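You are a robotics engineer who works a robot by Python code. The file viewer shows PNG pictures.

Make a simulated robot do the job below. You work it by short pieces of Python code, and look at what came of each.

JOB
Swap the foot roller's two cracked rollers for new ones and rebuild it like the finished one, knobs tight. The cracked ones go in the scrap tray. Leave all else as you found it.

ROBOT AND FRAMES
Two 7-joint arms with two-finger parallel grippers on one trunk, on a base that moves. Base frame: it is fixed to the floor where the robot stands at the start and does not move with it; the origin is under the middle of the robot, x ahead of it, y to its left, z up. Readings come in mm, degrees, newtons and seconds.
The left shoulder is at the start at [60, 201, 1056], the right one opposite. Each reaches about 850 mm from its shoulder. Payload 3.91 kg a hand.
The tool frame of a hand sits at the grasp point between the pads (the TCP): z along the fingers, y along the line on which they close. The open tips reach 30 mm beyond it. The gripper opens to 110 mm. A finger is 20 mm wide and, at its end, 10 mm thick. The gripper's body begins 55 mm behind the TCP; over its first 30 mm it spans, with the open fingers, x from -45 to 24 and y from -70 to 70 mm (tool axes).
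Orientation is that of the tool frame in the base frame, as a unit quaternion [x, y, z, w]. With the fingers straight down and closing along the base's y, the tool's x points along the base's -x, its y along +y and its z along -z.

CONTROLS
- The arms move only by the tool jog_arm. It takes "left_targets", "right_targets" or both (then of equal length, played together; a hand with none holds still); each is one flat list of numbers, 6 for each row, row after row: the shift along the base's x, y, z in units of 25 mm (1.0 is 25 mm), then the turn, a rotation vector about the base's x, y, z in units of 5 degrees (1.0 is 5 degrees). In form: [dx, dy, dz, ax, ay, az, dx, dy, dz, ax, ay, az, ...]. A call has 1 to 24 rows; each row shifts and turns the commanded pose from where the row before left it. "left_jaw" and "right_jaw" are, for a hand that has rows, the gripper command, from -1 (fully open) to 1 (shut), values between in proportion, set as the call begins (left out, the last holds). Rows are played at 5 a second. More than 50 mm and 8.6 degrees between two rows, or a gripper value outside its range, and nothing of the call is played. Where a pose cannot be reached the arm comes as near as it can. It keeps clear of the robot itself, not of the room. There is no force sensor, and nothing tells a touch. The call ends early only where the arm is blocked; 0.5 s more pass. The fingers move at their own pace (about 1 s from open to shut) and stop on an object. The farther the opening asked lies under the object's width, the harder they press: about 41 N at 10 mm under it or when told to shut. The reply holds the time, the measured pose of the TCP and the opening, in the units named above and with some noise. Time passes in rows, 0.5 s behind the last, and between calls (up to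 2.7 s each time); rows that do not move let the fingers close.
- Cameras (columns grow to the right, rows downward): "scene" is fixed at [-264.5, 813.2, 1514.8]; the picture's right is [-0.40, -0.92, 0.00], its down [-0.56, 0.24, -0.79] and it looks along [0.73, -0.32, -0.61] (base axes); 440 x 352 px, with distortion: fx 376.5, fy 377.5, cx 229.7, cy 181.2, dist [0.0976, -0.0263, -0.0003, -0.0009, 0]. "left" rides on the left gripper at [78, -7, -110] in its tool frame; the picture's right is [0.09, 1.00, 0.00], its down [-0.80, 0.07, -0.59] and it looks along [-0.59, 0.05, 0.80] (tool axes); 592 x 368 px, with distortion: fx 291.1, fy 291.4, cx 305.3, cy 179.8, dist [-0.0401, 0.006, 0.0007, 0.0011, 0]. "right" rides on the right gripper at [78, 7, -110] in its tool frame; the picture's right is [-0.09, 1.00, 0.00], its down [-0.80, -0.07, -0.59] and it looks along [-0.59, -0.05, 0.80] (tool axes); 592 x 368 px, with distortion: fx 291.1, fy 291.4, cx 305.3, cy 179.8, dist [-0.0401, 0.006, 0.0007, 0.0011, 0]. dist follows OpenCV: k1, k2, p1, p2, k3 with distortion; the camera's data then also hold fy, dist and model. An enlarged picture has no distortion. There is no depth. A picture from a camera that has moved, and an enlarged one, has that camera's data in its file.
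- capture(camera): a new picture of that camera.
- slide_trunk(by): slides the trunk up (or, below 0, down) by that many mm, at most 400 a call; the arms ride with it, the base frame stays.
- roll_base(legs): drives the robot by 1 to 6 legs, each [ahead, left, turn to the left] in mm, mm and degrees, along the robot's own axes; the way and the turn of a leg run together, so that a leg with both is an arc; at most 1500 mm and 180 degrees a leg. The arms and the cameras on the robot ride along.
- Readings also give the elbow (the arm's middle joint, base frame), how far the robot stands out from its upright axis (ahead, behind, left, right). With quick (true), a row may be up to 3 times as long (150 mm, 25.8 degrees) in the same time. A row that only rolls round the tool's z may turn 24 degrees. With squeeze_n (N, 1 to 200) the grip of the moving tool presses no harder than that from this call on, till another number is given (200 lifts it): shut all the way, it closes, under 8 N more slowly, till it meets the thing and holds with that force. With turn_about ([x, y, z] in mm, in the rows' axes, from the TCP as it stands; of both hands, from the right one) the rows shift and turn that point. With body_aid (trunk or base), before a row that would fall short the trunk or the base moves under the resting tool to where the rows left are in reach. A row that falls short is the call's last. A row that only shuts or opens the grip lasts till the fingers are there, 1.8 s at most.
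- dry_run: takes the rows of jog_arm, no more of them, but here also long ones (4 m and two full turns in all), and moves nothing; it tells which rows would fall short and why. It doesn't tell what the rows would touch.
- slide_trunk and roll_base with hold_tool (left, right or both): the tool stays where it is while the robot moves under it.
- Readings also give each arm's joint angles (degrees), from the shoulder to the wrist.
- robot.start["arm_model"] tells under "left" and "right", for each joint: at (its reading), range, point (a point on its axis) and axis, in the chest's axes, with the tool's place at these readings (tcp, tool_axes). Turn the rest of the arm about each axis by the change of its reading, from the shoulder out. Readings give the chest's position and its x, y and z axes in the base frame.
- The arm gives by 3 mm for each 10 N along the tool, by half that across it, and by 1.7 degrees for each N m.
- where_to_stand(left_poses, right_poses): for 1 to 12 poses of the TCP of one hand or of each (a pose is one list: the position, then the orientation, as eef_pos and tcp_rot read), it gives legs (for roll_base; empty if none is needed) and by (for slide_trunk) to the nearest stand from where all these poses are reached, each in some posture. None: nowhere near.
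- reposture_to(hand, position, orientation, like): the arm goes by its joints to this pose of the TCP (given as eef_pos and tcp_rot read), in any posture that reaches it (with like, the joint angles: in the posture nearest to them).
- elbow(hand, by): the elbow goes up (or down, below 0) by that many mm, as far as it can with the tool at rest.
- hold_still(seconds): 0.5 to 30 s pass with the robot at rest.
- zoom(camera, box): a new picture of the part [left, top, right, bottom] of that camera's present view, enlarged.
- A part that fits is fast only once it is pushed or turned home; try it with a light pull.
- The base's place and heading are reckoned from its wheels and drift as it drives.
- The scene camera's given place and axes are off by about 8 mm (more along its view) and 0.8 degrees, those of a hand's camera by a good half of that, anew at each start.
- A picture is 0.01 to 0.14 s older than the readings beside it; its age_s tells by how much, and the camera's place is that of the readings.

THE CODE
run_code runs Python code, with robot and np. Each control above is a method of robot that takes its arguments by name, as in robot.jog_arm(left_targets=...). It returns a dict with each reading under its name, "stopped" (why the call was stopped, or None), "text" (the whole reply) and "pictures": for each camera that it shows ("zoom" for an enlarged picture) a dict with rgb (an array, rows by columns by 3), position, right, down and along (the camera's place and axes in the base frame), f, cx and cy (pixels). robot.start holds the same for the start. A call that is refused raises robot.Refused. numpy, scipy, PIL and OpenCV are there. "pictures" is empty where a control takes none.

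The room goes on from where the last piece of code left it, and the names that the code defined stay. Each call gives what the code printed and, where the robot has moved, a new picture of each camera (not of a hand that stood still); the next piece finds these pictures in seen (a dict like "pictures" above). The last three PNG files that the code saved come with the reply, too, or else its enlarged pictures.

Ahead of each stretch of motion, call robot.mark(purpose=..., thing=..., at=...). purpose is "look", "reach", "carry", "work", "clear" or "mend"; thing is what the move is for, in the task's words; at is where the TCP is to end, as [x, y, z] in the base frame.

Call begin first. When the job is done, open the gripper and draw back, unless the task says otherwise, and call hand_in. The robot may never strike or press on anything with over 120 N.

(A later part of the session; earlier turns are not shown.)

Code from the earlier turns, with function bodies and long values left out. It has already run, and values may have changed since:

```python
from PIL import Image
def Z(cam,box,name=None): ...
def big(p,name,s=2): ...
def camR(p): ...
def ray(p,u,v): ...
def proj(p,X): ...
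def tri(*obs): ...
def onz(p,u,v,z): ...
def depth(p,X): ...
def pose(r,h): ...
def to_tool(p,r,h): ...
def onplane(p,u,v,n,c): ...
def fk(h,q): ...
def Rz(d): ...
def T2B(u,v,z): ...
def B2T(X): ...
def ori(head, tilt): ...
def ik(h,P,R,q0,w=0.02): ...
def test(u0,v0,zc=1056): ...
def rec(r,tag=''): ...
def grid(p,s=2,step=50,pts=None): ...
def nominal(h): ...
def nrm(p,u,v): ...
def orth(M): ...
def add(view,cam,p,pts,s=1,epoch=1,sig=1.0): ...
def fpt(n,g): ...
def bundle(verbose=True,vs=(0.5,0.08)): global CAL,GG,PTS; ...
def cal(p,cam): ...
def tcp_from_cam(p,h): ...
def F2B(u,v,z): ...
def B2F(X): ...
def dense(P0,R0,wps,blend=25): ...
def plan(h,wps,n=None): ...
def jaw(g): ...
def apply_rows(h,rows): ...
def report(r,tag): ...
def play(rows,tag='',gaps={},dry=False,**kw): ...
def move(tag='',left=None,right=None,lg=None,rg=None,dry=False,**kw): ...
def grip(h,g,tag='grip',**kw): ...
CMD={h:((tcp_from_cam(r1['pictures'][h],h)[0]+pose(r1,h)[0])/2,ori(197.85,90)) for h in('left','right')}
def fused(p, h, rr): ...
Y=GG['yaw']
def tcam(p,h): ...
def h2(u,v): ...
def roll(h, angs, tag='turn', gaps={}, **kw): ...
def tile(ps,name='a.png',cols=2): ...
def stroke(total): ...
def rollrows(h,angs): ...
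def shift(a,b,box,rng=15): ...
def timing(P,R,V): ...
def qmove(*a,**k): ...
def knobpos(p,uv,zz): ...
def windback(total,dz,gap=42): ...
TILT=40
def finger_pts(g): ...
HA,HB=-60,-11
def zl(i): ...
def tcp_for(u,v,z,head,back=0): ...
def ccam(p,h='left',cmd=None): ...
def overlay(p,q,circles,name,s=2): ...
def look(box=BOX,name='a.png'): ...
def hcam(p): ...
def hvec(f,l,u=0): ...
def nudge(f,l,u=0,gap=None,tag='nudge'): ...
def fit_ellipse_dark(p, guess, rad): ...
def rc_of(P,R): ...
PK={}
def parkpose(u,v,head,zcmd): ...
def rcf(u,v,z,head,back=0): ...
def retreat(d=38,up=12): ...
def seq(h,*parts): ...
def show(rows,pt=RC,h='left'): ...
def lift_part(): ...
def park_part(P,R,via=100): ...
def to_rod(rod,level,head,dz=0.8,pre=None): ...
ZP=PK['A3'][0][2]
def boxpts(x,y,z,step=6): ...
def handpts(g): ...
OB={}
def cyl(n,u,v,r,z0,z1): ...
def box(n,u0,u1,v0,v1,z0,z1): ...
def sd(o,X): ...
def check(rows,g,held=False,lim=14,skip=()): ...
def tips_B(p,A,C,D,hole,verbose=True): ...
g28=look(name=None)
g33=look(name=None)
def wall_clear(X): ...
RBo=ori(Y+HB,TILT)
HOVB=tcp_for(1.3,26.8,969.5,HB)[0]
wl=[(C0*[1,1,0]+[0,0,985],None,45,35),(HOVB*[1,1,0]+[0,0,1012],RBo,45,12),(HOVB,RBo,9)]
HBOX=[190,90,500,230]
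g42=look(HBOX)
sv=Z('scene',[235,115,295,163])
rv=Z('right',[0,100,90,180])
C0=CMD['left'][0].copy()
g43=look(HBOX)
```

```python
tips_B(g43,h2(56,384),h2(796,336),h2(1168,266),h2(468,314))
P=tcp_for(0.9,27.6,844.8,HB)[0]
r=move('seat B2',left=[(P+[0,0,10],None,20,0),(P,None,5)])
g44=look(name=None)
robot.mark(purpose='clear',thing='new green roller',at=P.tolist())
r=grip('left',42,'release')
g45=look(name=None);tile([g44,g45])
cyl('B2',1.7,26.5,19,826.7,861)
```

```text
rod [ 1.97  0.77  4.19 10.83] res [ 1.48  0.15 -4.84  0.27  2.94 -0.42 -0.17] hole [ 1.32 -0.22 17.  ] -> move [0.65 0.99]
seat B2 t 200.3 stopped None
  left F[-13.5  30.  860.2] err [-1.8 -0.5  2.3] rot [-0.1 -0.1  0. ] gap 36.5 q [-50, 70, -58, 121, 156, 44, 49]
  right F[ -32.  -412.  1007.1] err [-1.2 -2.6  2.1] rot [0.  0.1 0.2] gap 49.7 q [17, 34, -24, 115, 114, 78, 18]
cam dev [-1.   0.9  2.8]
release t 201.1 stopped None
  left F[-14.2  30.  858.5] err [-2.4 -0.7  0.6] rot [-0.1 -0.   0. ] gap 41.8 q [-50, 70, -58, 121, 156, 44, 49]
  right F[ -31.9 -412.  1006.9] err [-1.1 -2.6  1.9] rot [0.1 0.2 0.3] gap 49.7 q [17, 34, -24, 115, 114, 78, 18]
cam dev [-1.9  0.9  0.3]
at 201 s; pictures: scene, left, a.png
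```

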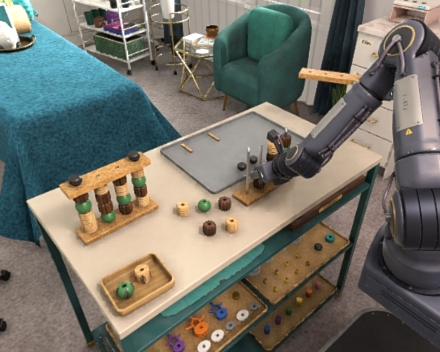

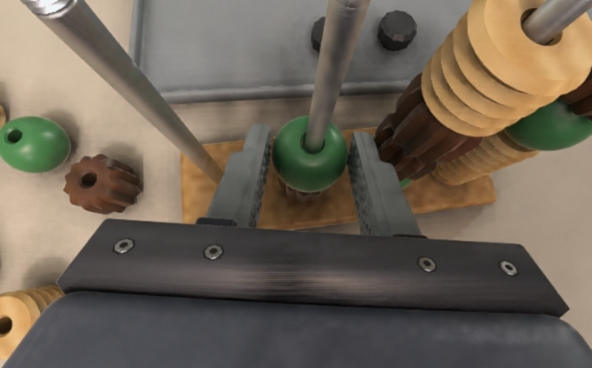

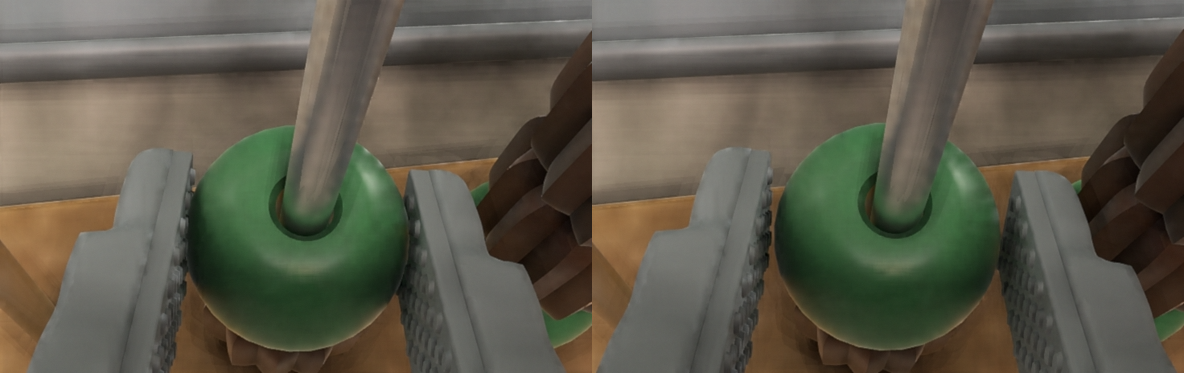

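```python
def fetch_path(key,dz=0.5,back=42):
    P,R=PK[key];P=P+[0,0,dz];z=R[:,2];hd=np.array([z[0],z[1],0]);hd/=np.linalg.norm(hd)
    return [(CMD['left'][0]+hvec(-back,0,3),None,20,14),(P-hd*36+[0,0,50],R,45,18),(P-hd*12+[0,0,12],R,22,5),(P,R,8)],P
wl,P=fetch_path('B3')
rows=plan('left',wl)[0];check(rows,42);show(rows)
d=robot.dry_run(left_targets=[float(x) for x in rows.ravel()]);print(d['text'])
```

```text
12 rows; near: {'finger-B2': (1.1, 0), 'finger-pB3': (3.5, 9), 'finger-C': (4.2, 0), 'finger-table': (5.2, 11), 'finger-B1': (6.5, 0), 'finger-pB4': (8.6, 11), 'finger-rodA': (8.9, 0)}
[[-11, 30, 846], [-30, 34, 847], [-44, 49, 848], [-54, 83, 847], [-66, 124, 847], [-78, 165, 847], [-88, 202, 846], [-88, 218, 835], [-78, 213, 817], [-72, 209, 807], [-67, 207, 801], [-63, 204, 796]]
every row is in reach
at 201 s; pictures: scene
```

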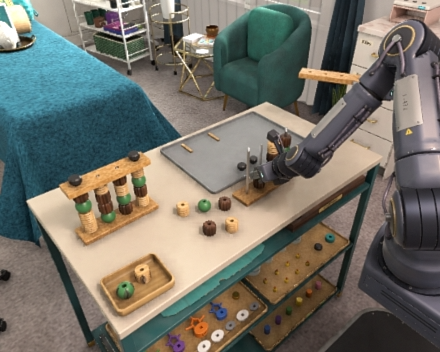

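```python
robot.mark(purpose='reach',thing='ribbed roller of the second rod',at=P.tolist())
r=play({'left':rows},'to pB3')
g46=look(name=None)
s_=shift(g33,g46,(235,150,375,280),40);print(s_,onz(hcam(g46),306+s_[0],214+s_[1],17.5))
Image.fromarray(g46['rgb']).save('a.png')
```

```text
to pB3 t 204.0 stopped None
  left F[-73.2 209.1 810.6] err [ 1.3 -1.1  1.5] rot [-0.1  0.   0.3] gap 41.8 q [-11, 73, -68, 118, 125, 84, 30]
  right F[ -31.6 -411.7 1006.3] err [-0.9 -2.2  1.3] rot [0.1 0.2 0.1] gap 49.7 q [17, 34, -24, 115, 114, 78, 18]
cam dev [-0.5  0.8  0.3]
[ 6.32 16.42  0.95] [-2.78 -1.51 17.5 ]
at 204 s; pictures: scene, right, left, a.png
```

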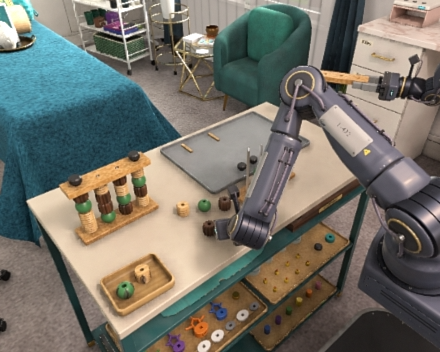

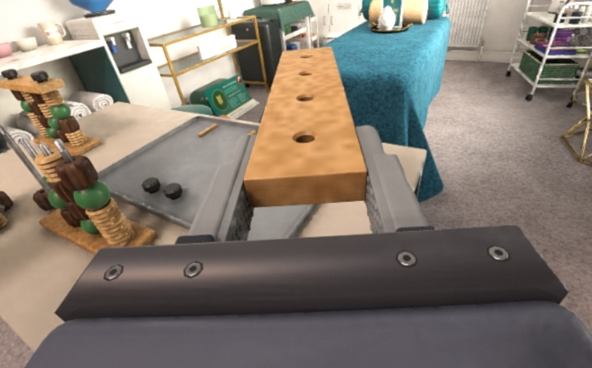

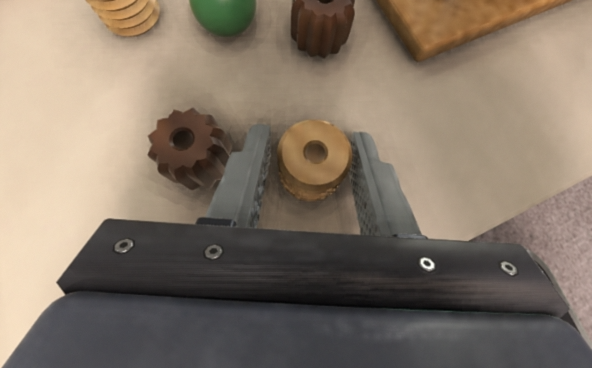

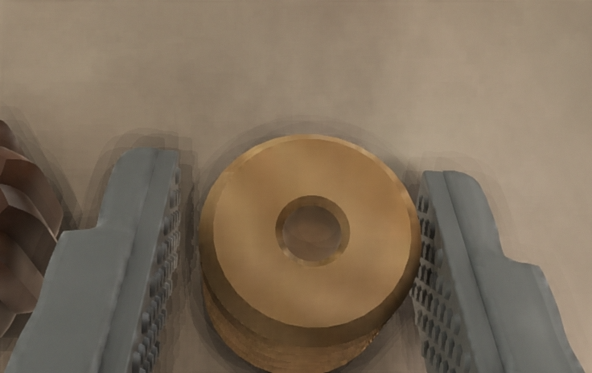

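```python
r=nudge(-2.8,-1.4)
r=grip('left',0,squeeze_n=35);g47=look(name=None)
del OB['pB3']
def carry_path(hov,Rr,side=45):
    C0=CMD['left'][0].copy();z=Rr[:,2];hd=np.array([z[0],z[1],0]);hd/=np.linalg.norm(hd)
    return [(C0+[0,0,75],None,40,30),(hov-hd*side+[0,0,28],Rr,45,25),(hov+[0,0,18],Rr,25,8),(hov,Rr,8)]
HOVB=tcp_for(1.5,27.0,969.5,HB)[0]
wl=carry_path(HOVB,RBo,60)
rows=plan('left',wl)[0];check(rows,34,True);show(rows)
d=robot.dry_run(left_targets=[float(x) for x in rows.ravel()]);print(d['text'])
Image.fromarray(g47['rgb']).save('a.png')
```

```text
nudge t 204.4 stopped None
  left F[-76.4 210.4 811. ] err [ 0.8 -0.1  1.9] rot [-0.3  0.   0.4] gap 41.8 q [-11, 73, -68, 119, 125, 85, 30]
  right F[ -31.7 -411.7 1006.5] err [-1.  -2.2  1.5] rot [0.2 0.2 0.4] gap 49.7 q [17, 34, -24, 115, 114, 78, 18]
grip t 205.4 stopped None
  left F[-76.9 210.1 811.4] err [ 0.5 -0.5  2.3] rot [-0.3  0.   0.4] gap 33.5 q [-11, 73, -68, 119, 125, 85, 30]
  right F[ -31.8 -411.9 1006.4] err [-1.  -2.4  1.4] rot [0.1 0.1 0.3] gap 49.7 q [17, 34, -24, 115, 114, 78, 18]
cam dev [-0.2  0.8  2.3]
13 rows; near: {'held-table': (3.0, 0), 'finger-table': (8.1, 0), 'held-rodB': (8.3, 12)}
[[-66, 204, 808], [-66, 204, 836], [-66, 196, 872], [-64, 166, 900], [-62, 133, 925], [-60, 100, 950], [-59, 67, 976], [-52, 43, 993], [-31, 33, 993], [-9, 29, 989], [1, 27, 984], [1, 27, 977], [1, 27, 970]]
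every row is in reach
at 205 s; pictures: scene, left, a.png
```

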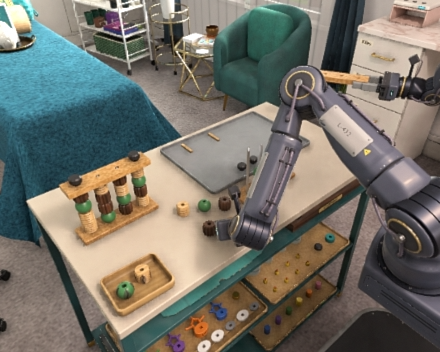

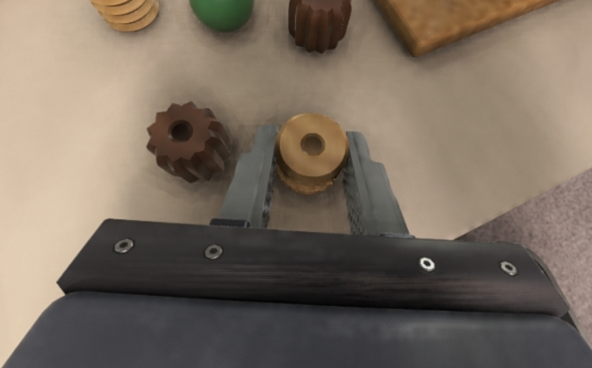

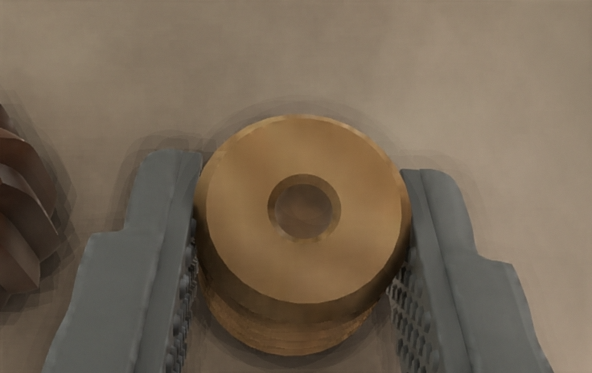

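```python
HOVB=tcp_for(1.0,27.1,969.5,HB)[0]
robot.mark(purpose='carry',thing='ribbed roller of the second rod',at=tcp_for(1.3,26.8,zl(3),HB)[0].tolist())
r=move('hover B',left=carry_path(HOVB,RBo,60))
g48=look(HBOX)
```

```text
hover B t 208.4 stopped None
  left F[-13.9  28.2 984.5] err [-1.7 -1.8  1.9] rot [-0.2  0.1  0.1] gap 33.3 q [-68, 65, -82, 121, 122, 40, 83]
  right F[ -31.5 -412.5 1006.7] err [-0.5 -2.9  1.7] rot [0.1 0.2 0.3] gap 49.7 q [17, 34, -24, 115, 114, 78, 18]
cam dev [-0.2  0.5 -0.1]
at 208 s; pictures: scene, left, a.png
```

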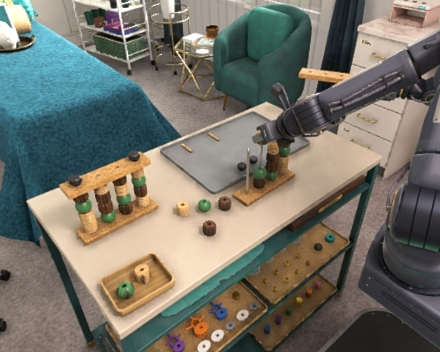

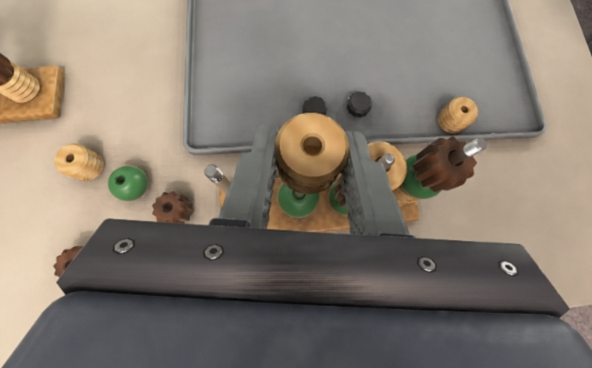

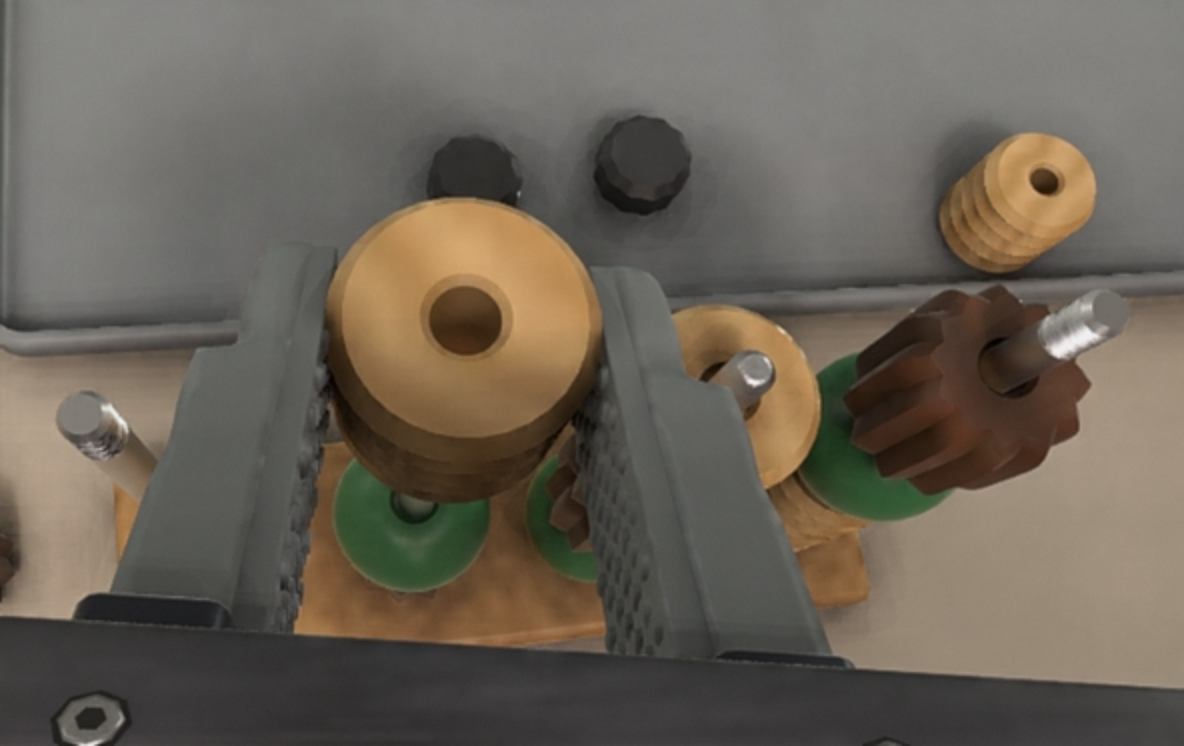

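```python
x,H=tips_B(g48,h2(80,414),h2(757,371),h2(1109,309),h2(466,319))
print('elbow F',B2F(r['left_elbow']),'right elbow',B2F(r['right_elbow']))
P=tcp_for(*(rc_of(*CMD['left'])[:2]+(Rz(HB)@[*(x[:2]-H[:2]),0])[:2]),878.9,HB)[0]
play({'left':plan('left',[(P,None,20)])[0]},dry=True)
```

```text
rod [ 1.12  1.25 -9.25 10.41] res [ 0.49  0.17 -1.6  -0.16  0.98 -0.04 -0.59] hole [ 0.65 -0.01 17.  ] -> move [0.47 1.26]
elbow F [-374.96 -104.1  1289.2 ] right elbow [-317.82 -437.81 1298.4 ]
6 rows; every row is in reach
at 208 s; pictures: scene
```

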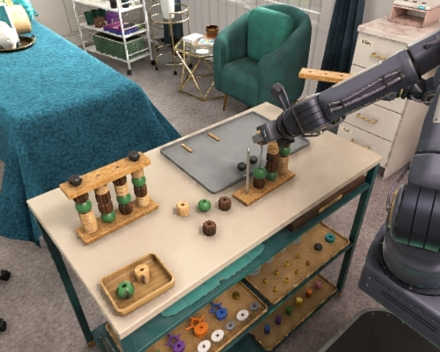

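```python
def thread(dxy,depth=16):
    C0=CMD['left'][0].copy()
    r=move('thread',left=[(C0+hvec(dxy[0],dxy[1],-3),None,4,0),(C0+hvec(dxy[0],dxy[1],-depth),None,4)])
    return r
r=thread(x[:2]-H[:2])
g49=look(HBOX)
```

```text
thread t 209.8 stopped None
  left F[-12.3  30.2 968.5] err [-1.2 -0.8  1.9] rot [-0.1  0.2  0. ] gap 33.3 q [-66, 67, -80, 122, 126, 41, 81]
  right F[ -31.5 -412.5 1006.7] err [-0.5 -2.9  1.7] rot [0.  0.1 0.2] gap 49.7 q [17, 34, -24, 115, 114, 78, 18]
cam dev [-1.2 -0.5  2.1]
at 210 s; pictures: scene, left, a.png
```

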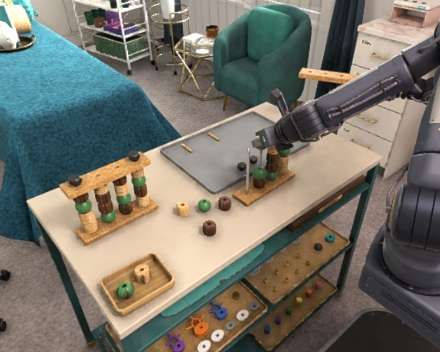

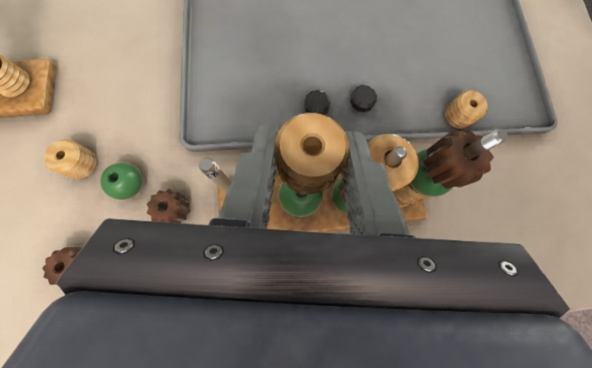

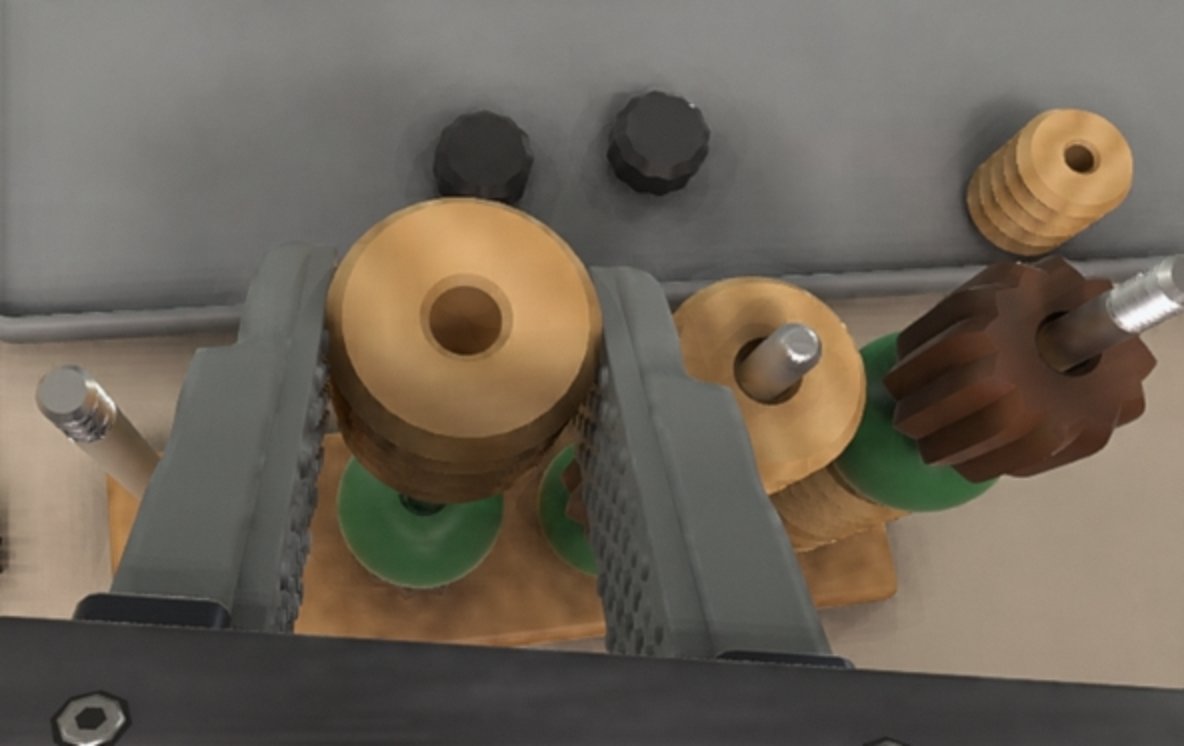

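```python
def seat(zrc,tag):
    P=CMD['left'][0].copy();P[2]+=zrc-rc_of(*CMD['left'])[2]
    return move(tag,left=[(P+[0,0,10],None,20,0),(P,None,5)])
r=seat(879.7,'seat B3');g50=look(name=None)
robot.mark(purpose='clear',thing='ribbed roller of the second rod',at=CMD['left'][0].tolist())
r=grip('left',42,'release');g51=look(name=None)
cyl('B3',1.7,27,17.5,861,895.7)
wl,P=fetch_path('B4')
rows=plan('left',wl)[0];check(rows,43)
d=robot.dry_run(left_targets=[float(x) for x in rows.ravel()]);print(d['text'])
tile([g50,g51])
```

```text
seat B3 t 211.3 stopped None
  left F[-12.2  30.6 894.8] err [-1.2 -0.4  2. ] rot [0.  0.  0.3] gap 33.3 q [-60, 80, -74, 122, 143, 49, 74]
  right F[ -31.5 -412.4 1006.8] err [-0.6 -2.8  1.8] rot [0.1 0.1 0.3] gap 49.7 q [17, 34, -24, 115, 114, 78, 18]
cam dev [-1.1 -1.1  2.6]
release t 212.1 stopped None
  left F[-11.9  29.9 895.3] err [-0.7 -0.9  2.5] rot [0.  0.2 0.2] gap 42.0 q [-61, 80, -74, 122, 143, 49, 74]
  right F[ -31.4 -412.5 1006.6] err [-0.4 -2.9  1.6] rot [0.1 0.2 0.4] gap 49.7 q [17, 34, -24, 115, 114, 78, 18]
cam dev [-1.4 -1.9  3.3]
13 rows; near: {'finger-B3': (2.8, 0), 'finger-pB4': (3.5, 10), 'finger-C': (4.5, 0), 'finger-table': (5.5, 12), 'finger-B2': (7.1, 0), 'finger-rodA': (7.7, 0)}
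every row is in reach
at 212 s; pictures: scene, left, a.png
```

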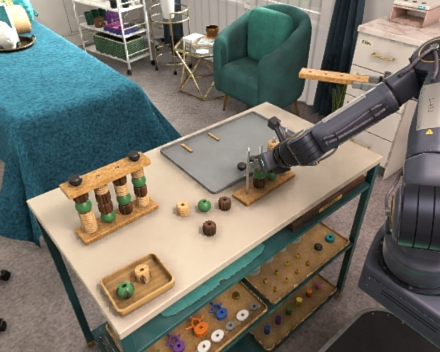

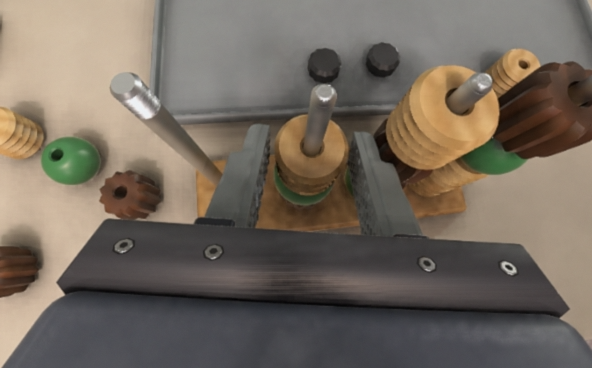

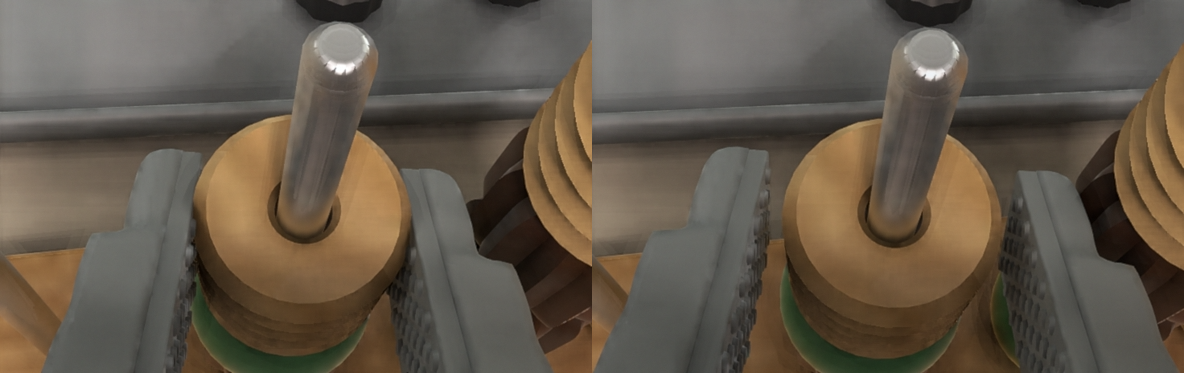

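```python
hdP=Rz(Y-30)@[1,0,0];lfP=Rz(Y-30)@[0,1,0]
PK['B4']=(PK['B4'][0]-hdP*2.0-lfP*1.2,PK['B4'][1])
wl,P=fetch_path('B4')
robot.mark(purpose='reach',thing='top brown roller of the second rod',at=P.tolist())
r=move('to pB4',left=wl,lg=45)
g52=look(name=None)
s_=shift(g28,g52,(235,150,375,280),40);X=onz(hcam(g52),308+s_[0],208+s_[1],17.5);print(s_,X)
Image.fromarray(g52['rgb']).save('a.png')
```

```text
to pB4 t 215.1 stopped None
  left F[-48.2 263.9 810.9] err [-1.5 -1.2  1.5] rot [-0.2  0.2  0.4] gap 45.1 q [-6, 80, -77, 108, 125, 91, 40]
  right F[ -32.1 -410.6 1007.6] err [-1.8 -1.3  2.6] rot [0.1 0.2 0.3] gap 49.7 q [17, 34, -24, 115, 114, 78, 18]
cam dev [-1.3 -0.7  1. ]
[ -3.05 -11.07   0.96] [ 2.62 -0.08 17.5 ]
at 215 s; pictures: scene, right, left, a.png
```

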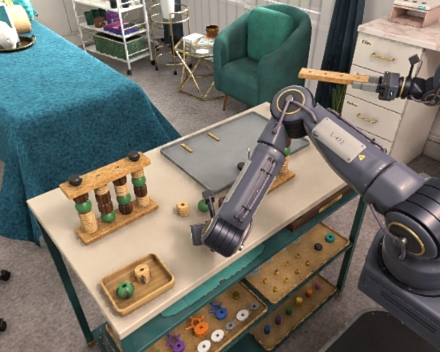

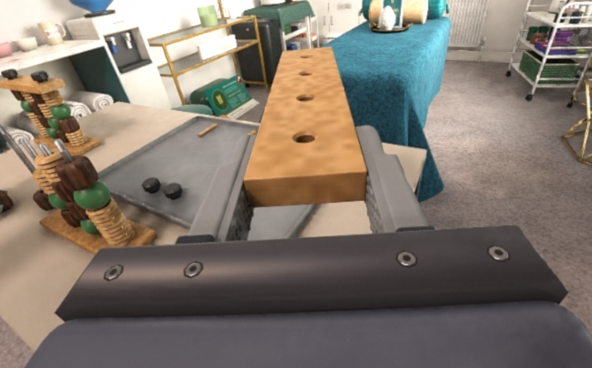

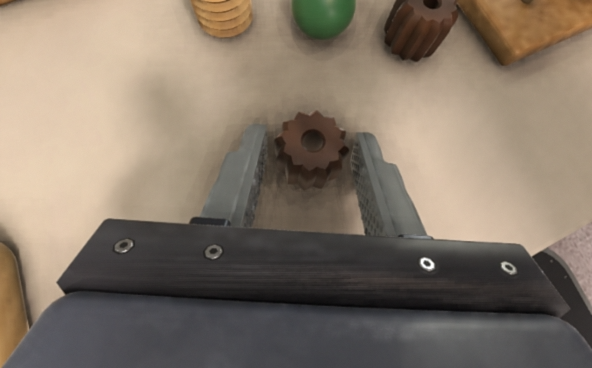

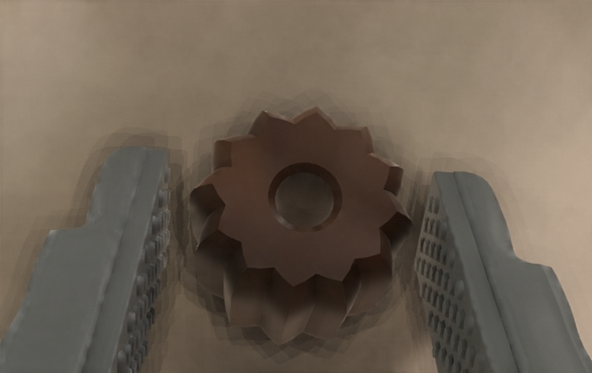

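```python
r=grip('left',0,squeeze_n=35);g53=look(name=None)
del OB['pB4']
HOVB=tcp_for(-0.5,28.5,969.5,HB)[0]
wl=carry_path(HOVB,RBo,60);rows=plan('left',wl)[0];check(rows,35.5,True)
d=robot.dry_run(left_targets=[float(x) for x in rows.ravel()]);print(d['text']);assert 'every row is in reach' in d['text']
robot.mark(purpose='carry',thing='top brown roller of the second rod',at=tcp_for(0,28,zl(4),HB)[0].tolist())
r=play({'left':rows},'hover B')
g54=look(HBOX);print('elbow F',B2F(r['left_elbow']))
```

```text
grip t 216.1 stopped None
  left F[-48.1 264.2 811.4] err [-1.5 -0.9  2. ] rot [-0.2  0.2  0.3] gap 35.1 q [-6, 80, -77, 108, 125, 91, 40]
  right F[ -32.3 -410.7 1007.6] err [-1.9 -1.5  2.6] rot [0.  0.1 0.2] gap 49.7 q [17, 34, -24, 115, 114, 78, 18]
cam dev [-1.3 -0.6  0.8]
14 rows; near: {'held-table': (3.3, 0), 'held-rodB': (7.5, 13), 'finger-table': (8.4, 0)}
every row is in reach
hover B t 219.3 stopped None
  left F[-15.6  30.2 983.7] err [-2.1 -1.3  1.1] rot [0.  0.  0.3] gap 35.1 q [-69, 79, -92, 122, 121, 53, 94]
  right F[ -31.6 -410.8 1006.7] err [-1.2 -1.3  1.7] rot [0.2 0.2 0.2] gap 49.7 q [17, 34, -24, 115, 114, 78, 18]
cam dev [-2.6 -1.4  0.9]
elbow F [-369.38 -152.48 1222.7 ]
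at 219 s; pictures: scene, right, left, a.png
```

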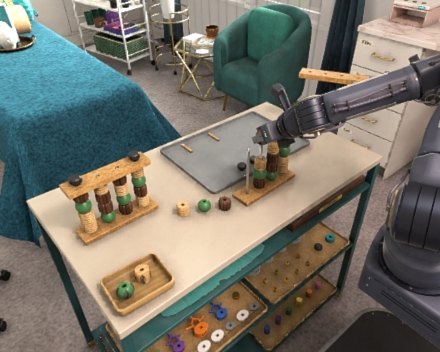

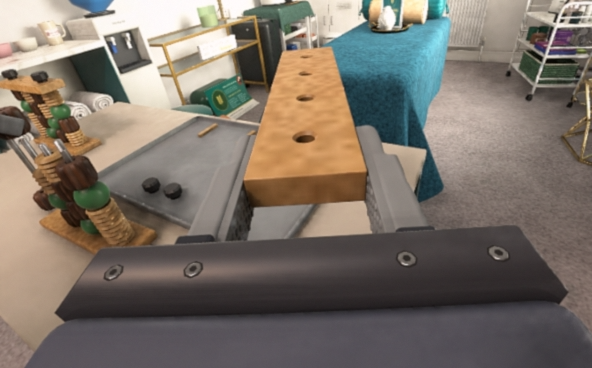

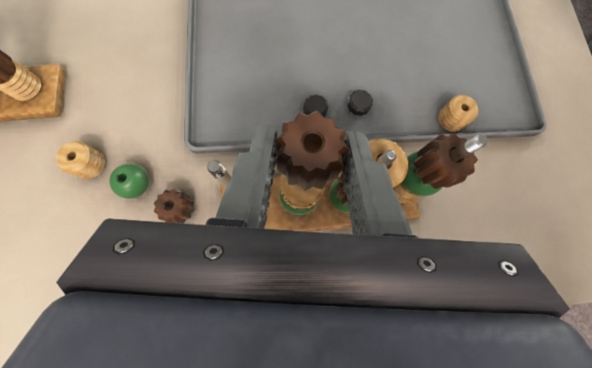

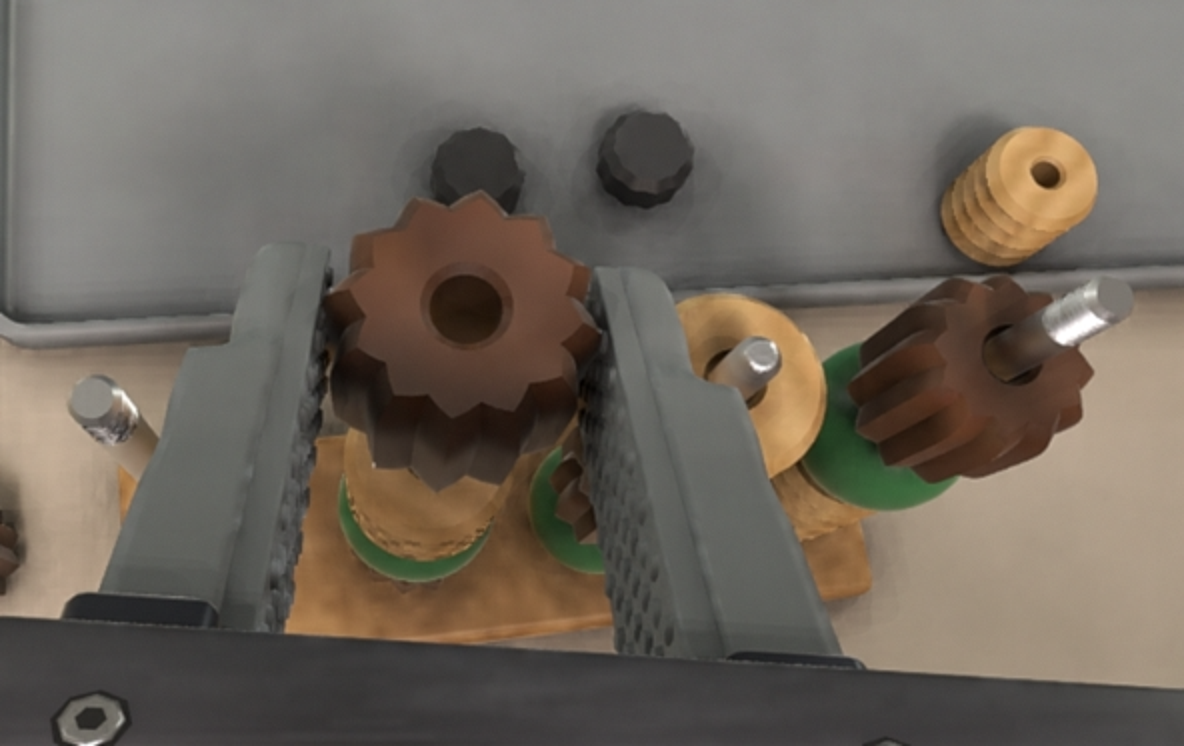

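```python
x,H=tips_B(g54,h2(91,398),h2(762,356),h2(1115,297),h2(467,306))
assert np.abs(x[:2]-H[:2]).max()<3
r=thread(x[:2]-H[:2])
g55=look(HBOX)
```

```text
rod [ 3.63  0.12 -9.46 10.31] res [ 0.31 -0.1  -0.93  0.74  0.55 -0.59 -0.69] hole [ 2.36 -0.04 17.  ] -> move [1.27 0.17]
thread t 220.7 stopped None
  left F[-14.7  30.4 968.5] err [-2.6 -1.2  1.9] rot [0.  0.  0.3] gap 35.1 q [-68, 81, -90, 122, 125, 53, 92]
  right F[ -31.5 -410.7 1006.7] err [-1.1 -1.2  1.7] rot [0.2 0.2 0.2] gap 49.7 q [17, 34, -24, 115, 114, 78, 18]
cam dev [-2.2 -1.2  1.3]
at 221 s; pictures: scene, left, a.png
```

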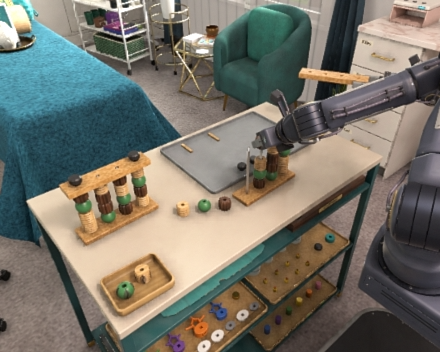

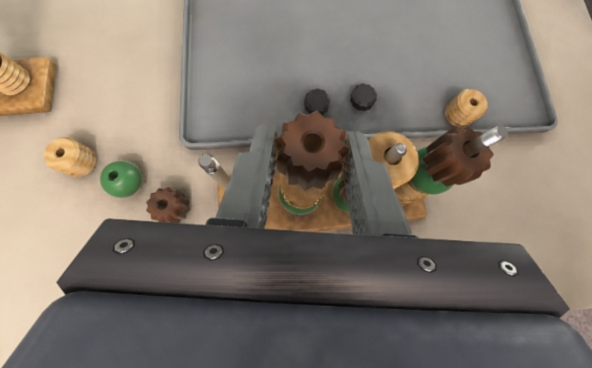

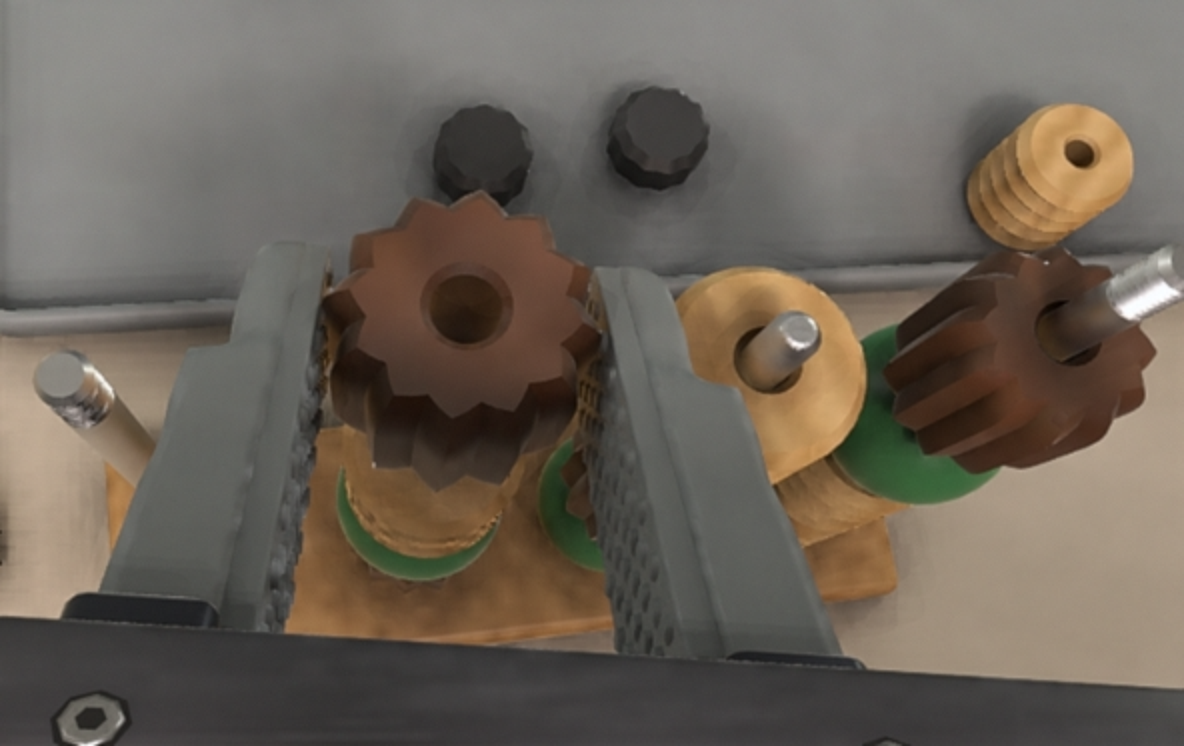

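```python
r=seat(914.0,'seat B4');g56=look(name=None)
robot.mark(purpose='clear',thing='top brown roller of the second rod',at=CMD['left'][0].tolist())
r=grip('left',42.5,'release');g57=look(name=None);tile([g56,g57])
cyl('B4',1.7,27,18,895.7,930)
HR=25
Pg,R=parkpose(85.5,-179,HR,ZP+2.3);hd=Rz(Y+HR)@[1,0,0]
wl=[(CMD['left'][0]+hvec(-58,0,6),None,24,16),(F2B(-62,-130,925),ori(Y+14,TILT),45,40),(Pg-hd*42+[0,0,50],R,45,18),(Pg-hd*14+[0,0,14],R,22,6),(Pg,R,8)]
rows=plan('left',wl)[0];check(rows,43,lim=22);show(rows)
d=robot.dry_run(left_targets=[float(x) for x in rows.ravel()]);print(d['text']);print(B2F(r['left_elbow']))
```

```text
seat B4 t 222.0 stopped None
  left F[-13.3  30.3 928.1] err [-1.3 -0.8  1. ] rot [0.  0.  0.3] gap 35.1 q [-65, 86, -85, 123, 134, 55, 88]
  right F[ -31.6 -410.6 1006.8] err [-1.3 -1.2  1.8] rot [0.1 0.1 0.3] gap 49.7 q [17, 34, -24, 115, 114, 78, 18]
cam dev [-0.9 -0.8  2.2]
release t 222.8 stopped None
  left F[-14.5  29.6 927.3] err [-2.2 -1.9  0.2] rot [-0.   0.2  0.1] gap 42.2 q [-65, 86, -85, 123, 134, 55, 88]
  right F[ -31.5 -410.7 1006.6] err [-1.1 -1.2  1.6] rot [0.1 0.2 0.3] gap 49.7 q [17, 34, -24, 115, 114, 78, 18]
cam dev [-1.7 -1.4  0.9]
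15 rows; near: {'finger-trayrim_front': (-2.4, 14), 'finger-B4': (2.3, 0), 'finger-newR': (3.4, 14), 'finger-C': (4.5, 0), 'finger-B3': (7.4, 0), 'finger-rodA': (7.6, 0), 'finger-table': (8.3, 14), 'finger-rodB': (14.5, 0), 'finger-D': (14.6, 7), 'finger-rodC': (18.5, 0)}
[[-12, 31, 915], [-35, 35, 918], [-55, 31, 919], [-54, -4, 918], [-52, -46, 916], [-51, -89, 914], [-39, -129, 905], [-10, -155, 886], [21, -178, 866], [45, -193, 850], [59, -192, 833], [70, -186, 817], [76, -184, 810], [81, -181, 804], [86, -179, 799]]
every row is in reach
[-345.97 -168.21 1183.8 ]
at 223 s; pictures: scene, left, a.png
```

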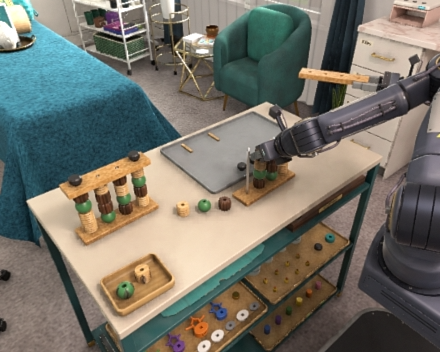

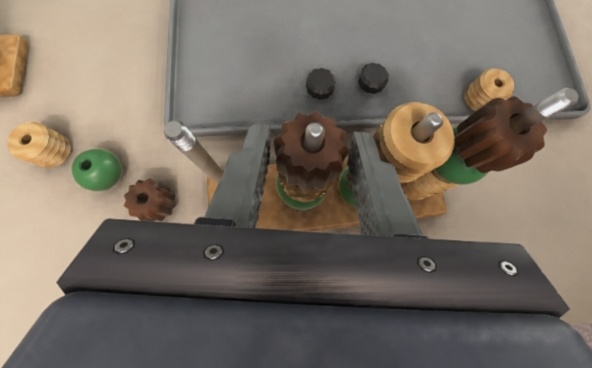

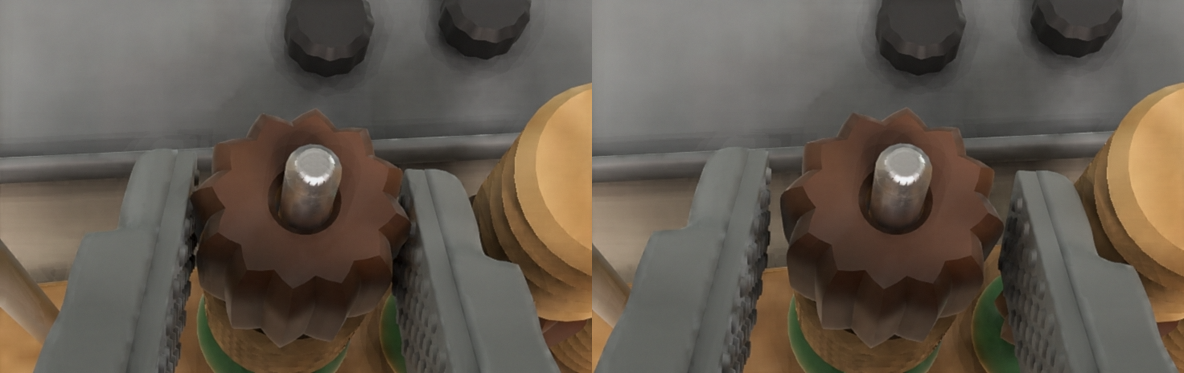

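```python
e1=Z('left',[430,50,592,150]);big(e1,'a.png')
e2=Z('right',[80,160,230,260]);big(e2,'b.png')
e3=Z('scene',[185,165,245,205]);big(e3,'c.png')
```

```text
at 223 s; pictures: a.png, b.png, c.png
```

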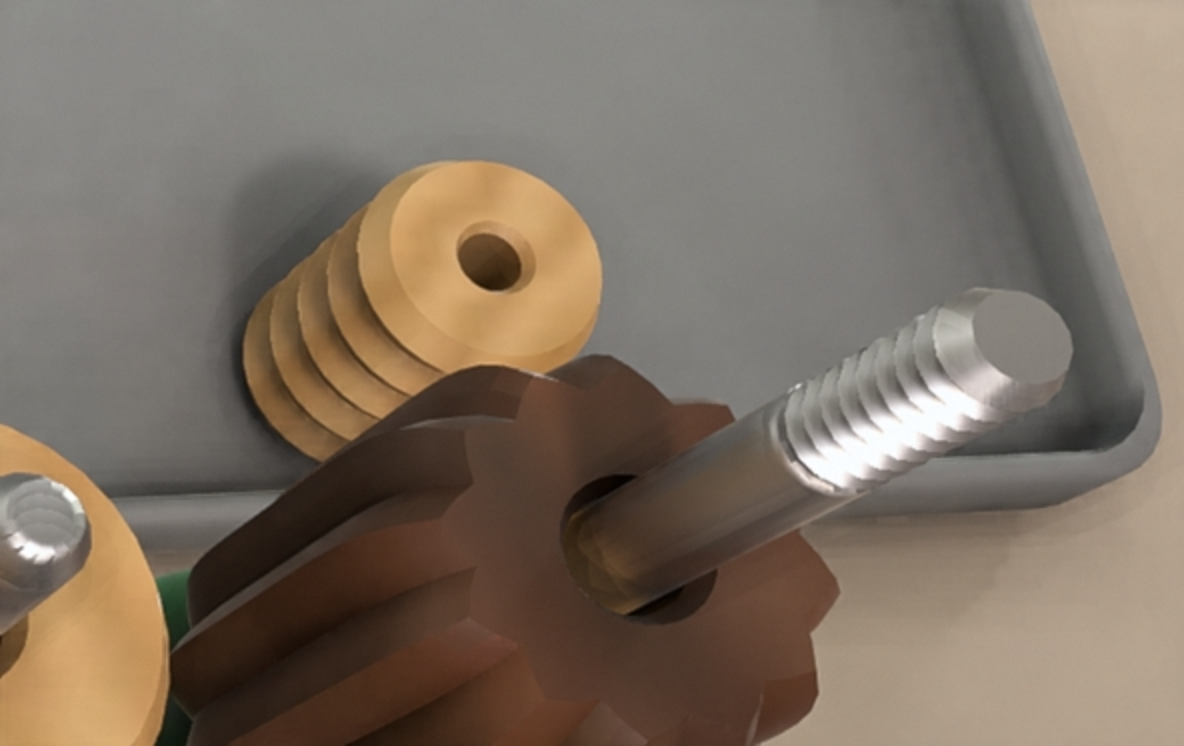

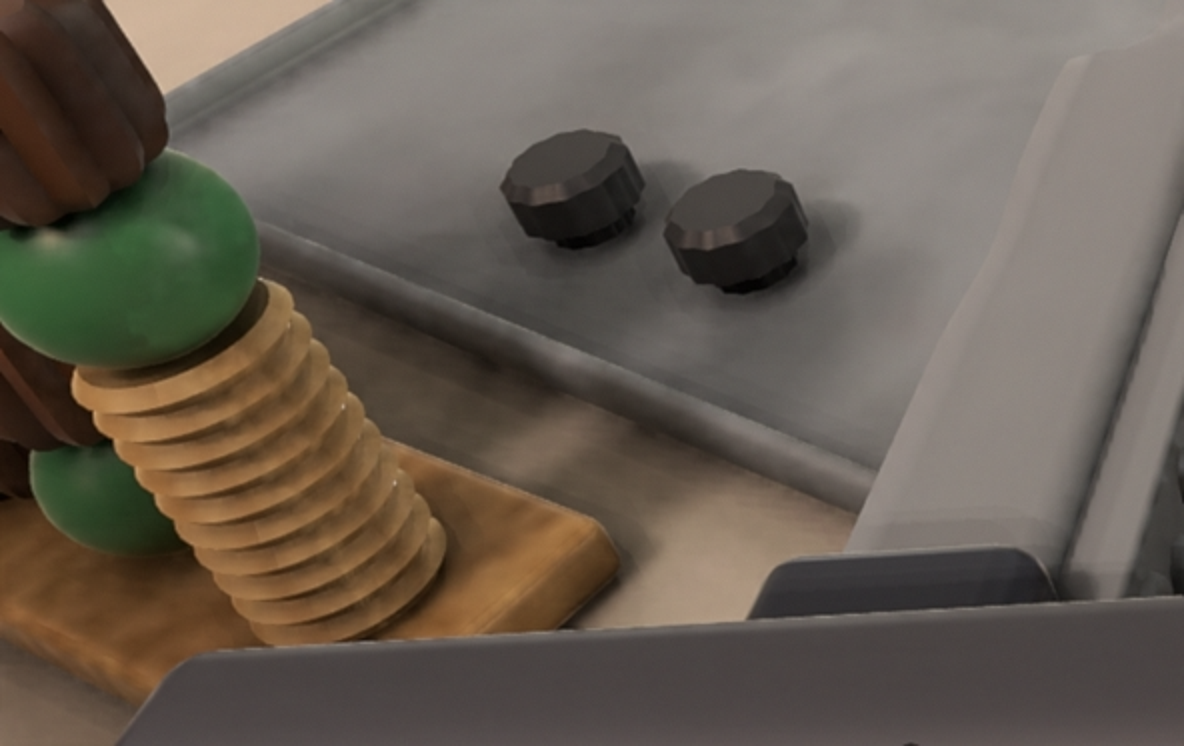

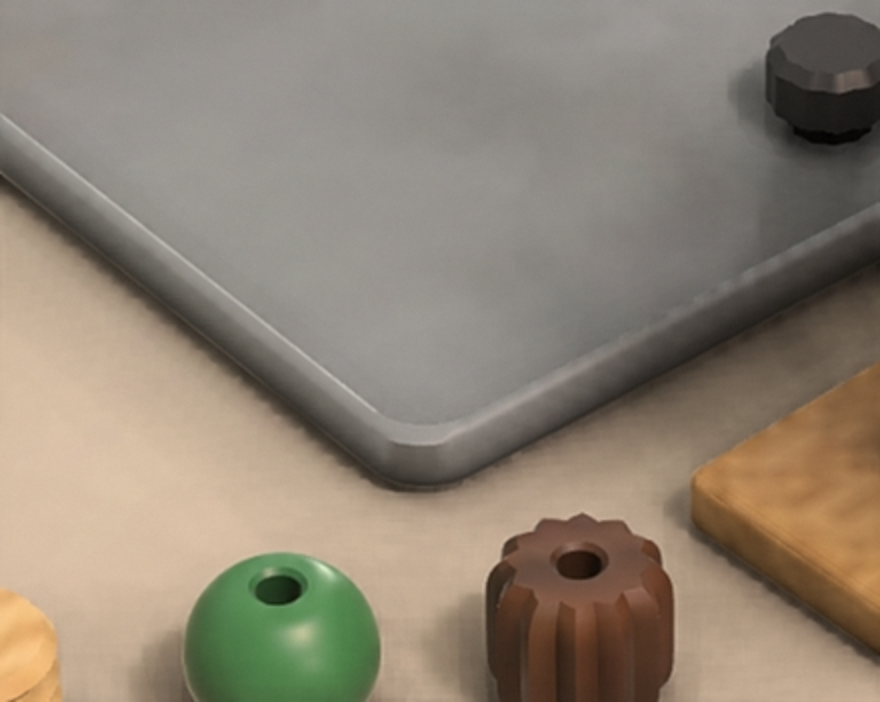

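```python
q=ccam(e1);qs=cal(e3,'scene')
b_=onz(qs,*h2(420,489),779.6);print('outer foot',B2F(b_),'px/mm',e3['f']*2/depth(qs,b_),'height',(489-443)/(e3['f']*2/depth(qs,b_))/0.79)
for zz in(789,792,795): print(zz,B2F(onz(q,*h2(200,494),zz)),B2F(onz(q,*h2(1000,453),zz)),B2F(onz(qs,*h2(600,345),zz)),B2F(onz(qs,*h2(860,210),zz)))
print('roller',B2F(onz(q,*h2(497,257),817)))
```

```text
outer foot [ 80.21 143.11 779.6 ] px/mm 4.816339299255061 height 12.08964827504405
789 [  67.11 -147.64  789.  ] [  60.17 -278.24  789.  ] [ 81.25  91.28 789.  ] [ 77.27  17.78 789.  ]
792 [  65.87 -145.49  792.  ] [  59.02 -274.64  792.  ] [ 78.46  93.82 792.  ] [ 74.49  20.63 792.  ]
795 [  64.64 -143.34  795.  ] [  57.86 -271.03  795.  ] [ 75.66  96.36 795.  ] [ 71.71  23.47 795.  ]
roller [  86.51 -180.25  817.  ]
at 223 s; pictures: none, as the robot has not moved
```

```python
box('trayrim_front',60,66,-305,-120,779,793);box('trayrim_front2',66,79,-120,138,779,793)
HR=6
Pg,R=parkpose(86,-179.5,HR,ZP+2.3+2.5);hd=Rz(Y+HR)@[1,0,0]
wl=[(CMD['left'][0]+hvec(-58,0,6),None,24,16),(F2B(-62,-150,925),ori(Y+2,TILT),45,40),(Pg-hd*40+[0,0,56],R,45,18),(Pg-hd*12+[0,0,16],R,22,6),(Pg,R,8)]
rows=plan('left',wl)[0];check(rows,45,lim=24);show(rows)
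d=robot.dry_run(left_targets=[float(x) for x in rows.ravel()]);print(d['text'])
```

```text
15 rows; near: {'finger-B4': (3.3, 0), 'finger-C': (3.5, 0), 'finger-newR': (4.9, 12), 'finger-rodA': (6.6, 0), 'finger-B3': (7.8, 0), 'finger-trayrim_front': (9.9, 14), 'finger-table': (10.8, 14), 'finger-D': (13.6, 6), 'finger-rodB': (15.5, 0), 'finger-rodC': (17.5, 0), 'body-D': (23.2, 9)}
[[-12, 31, 915], [-35, 35, 918], [-55, 29, 920], [-54, -7, 918], [-53, -51, 916], [-51, -94, 914], [-44, -137, 909], [-14, -162, 892], [22, -175, 871], [46, -182, 855], [60, -182, 838], [71, -181, 822], [77, -180, 814], [82, -180, 808], [86, -179, 802]]
every row is in reach
at 223 s; pictures: scene
```

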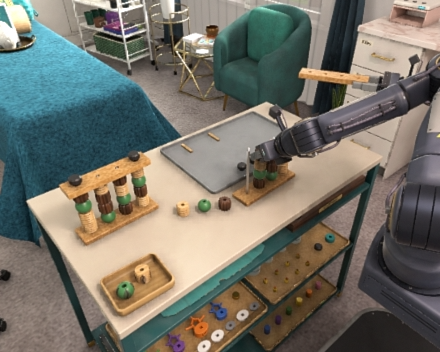

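```python
robot.mark(purpose='clear',thing='top brown roller of the second rod',at=(CMD['left'][0]+hvec(-48,0,6)).tolist())
r=move('back',left=[(CMD['left'][0]+hvec(-48,0,6),None,24)])
wl=[(F2B(-74,-40,935),ori(Y-6,TILT),45,40),(F2B(-58,-160,920),ori(Y+2,TILT),45,40),(Pg-hd*40+[0,0,56],R,45,18),(Pg-hd*12+[0,0,16],R,22,6),(Pg,R,8)]
rows=plan('left',wl)[0];check(rows,50,lim=24)
d=robot.dry_run(left_targets=[float(x) for x in rows.ravel()]);print(d['text']);assert 'every row is in reach' in d['text']
robot.mark(purpose='reach',thing='new ribbed roller',at=Pg.tolist())
r=play({'left':rows},'to new ribbed',{'left':50})
g58=look();print(B2F(r['left_elbow']))
```

```text
back t 223.8 stopped None
  left F[-59.9  36.3 934.3] err [ 0.3 -3.7  1.2] rot [0.1 0.  0.4] gap 42.2 q [-70, 86, -86, 132, 135, 59, 85]
  right F[ -31.5 -410.8 1006.6] err [-1.1 -1.3  1.6] rot [0.  0.1 0.2] gap 49.7 q [17, 34, -24, 115, 114, 78, 18]
14 rows; near: {'finger-newR': (7.4, 11), 'finger-trayrim_front': (9.7, 13), 'finger-table': (10.8, 13), 'finger-D': (15.8, 5), 'finger-B4': (16.5, 1), 'finger-C': (21.1, 3)}
every row is in reach
to new ribbed t 227.1 stopped None
  left F[  70.8 -180.3  816.2] err [-2.7  0.2  1.5] rot [-0.   0.1  0.1] gap 50.2 q [-57, 87, -42, 76, 119, -14, 116]
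  right F[ -31.6 -410.8 1006.7] err [-1.2 -1.3  1.7] rot [0.2 0.2 0.2] gap 49.7 q [17, 34, -24, 115, 114, 78, 18]
cam dev [-2.1  1.2  0.7]
[-303.05 -146.47 1168.7 ]
at 227 s; pictures: scene, left, a.png
```

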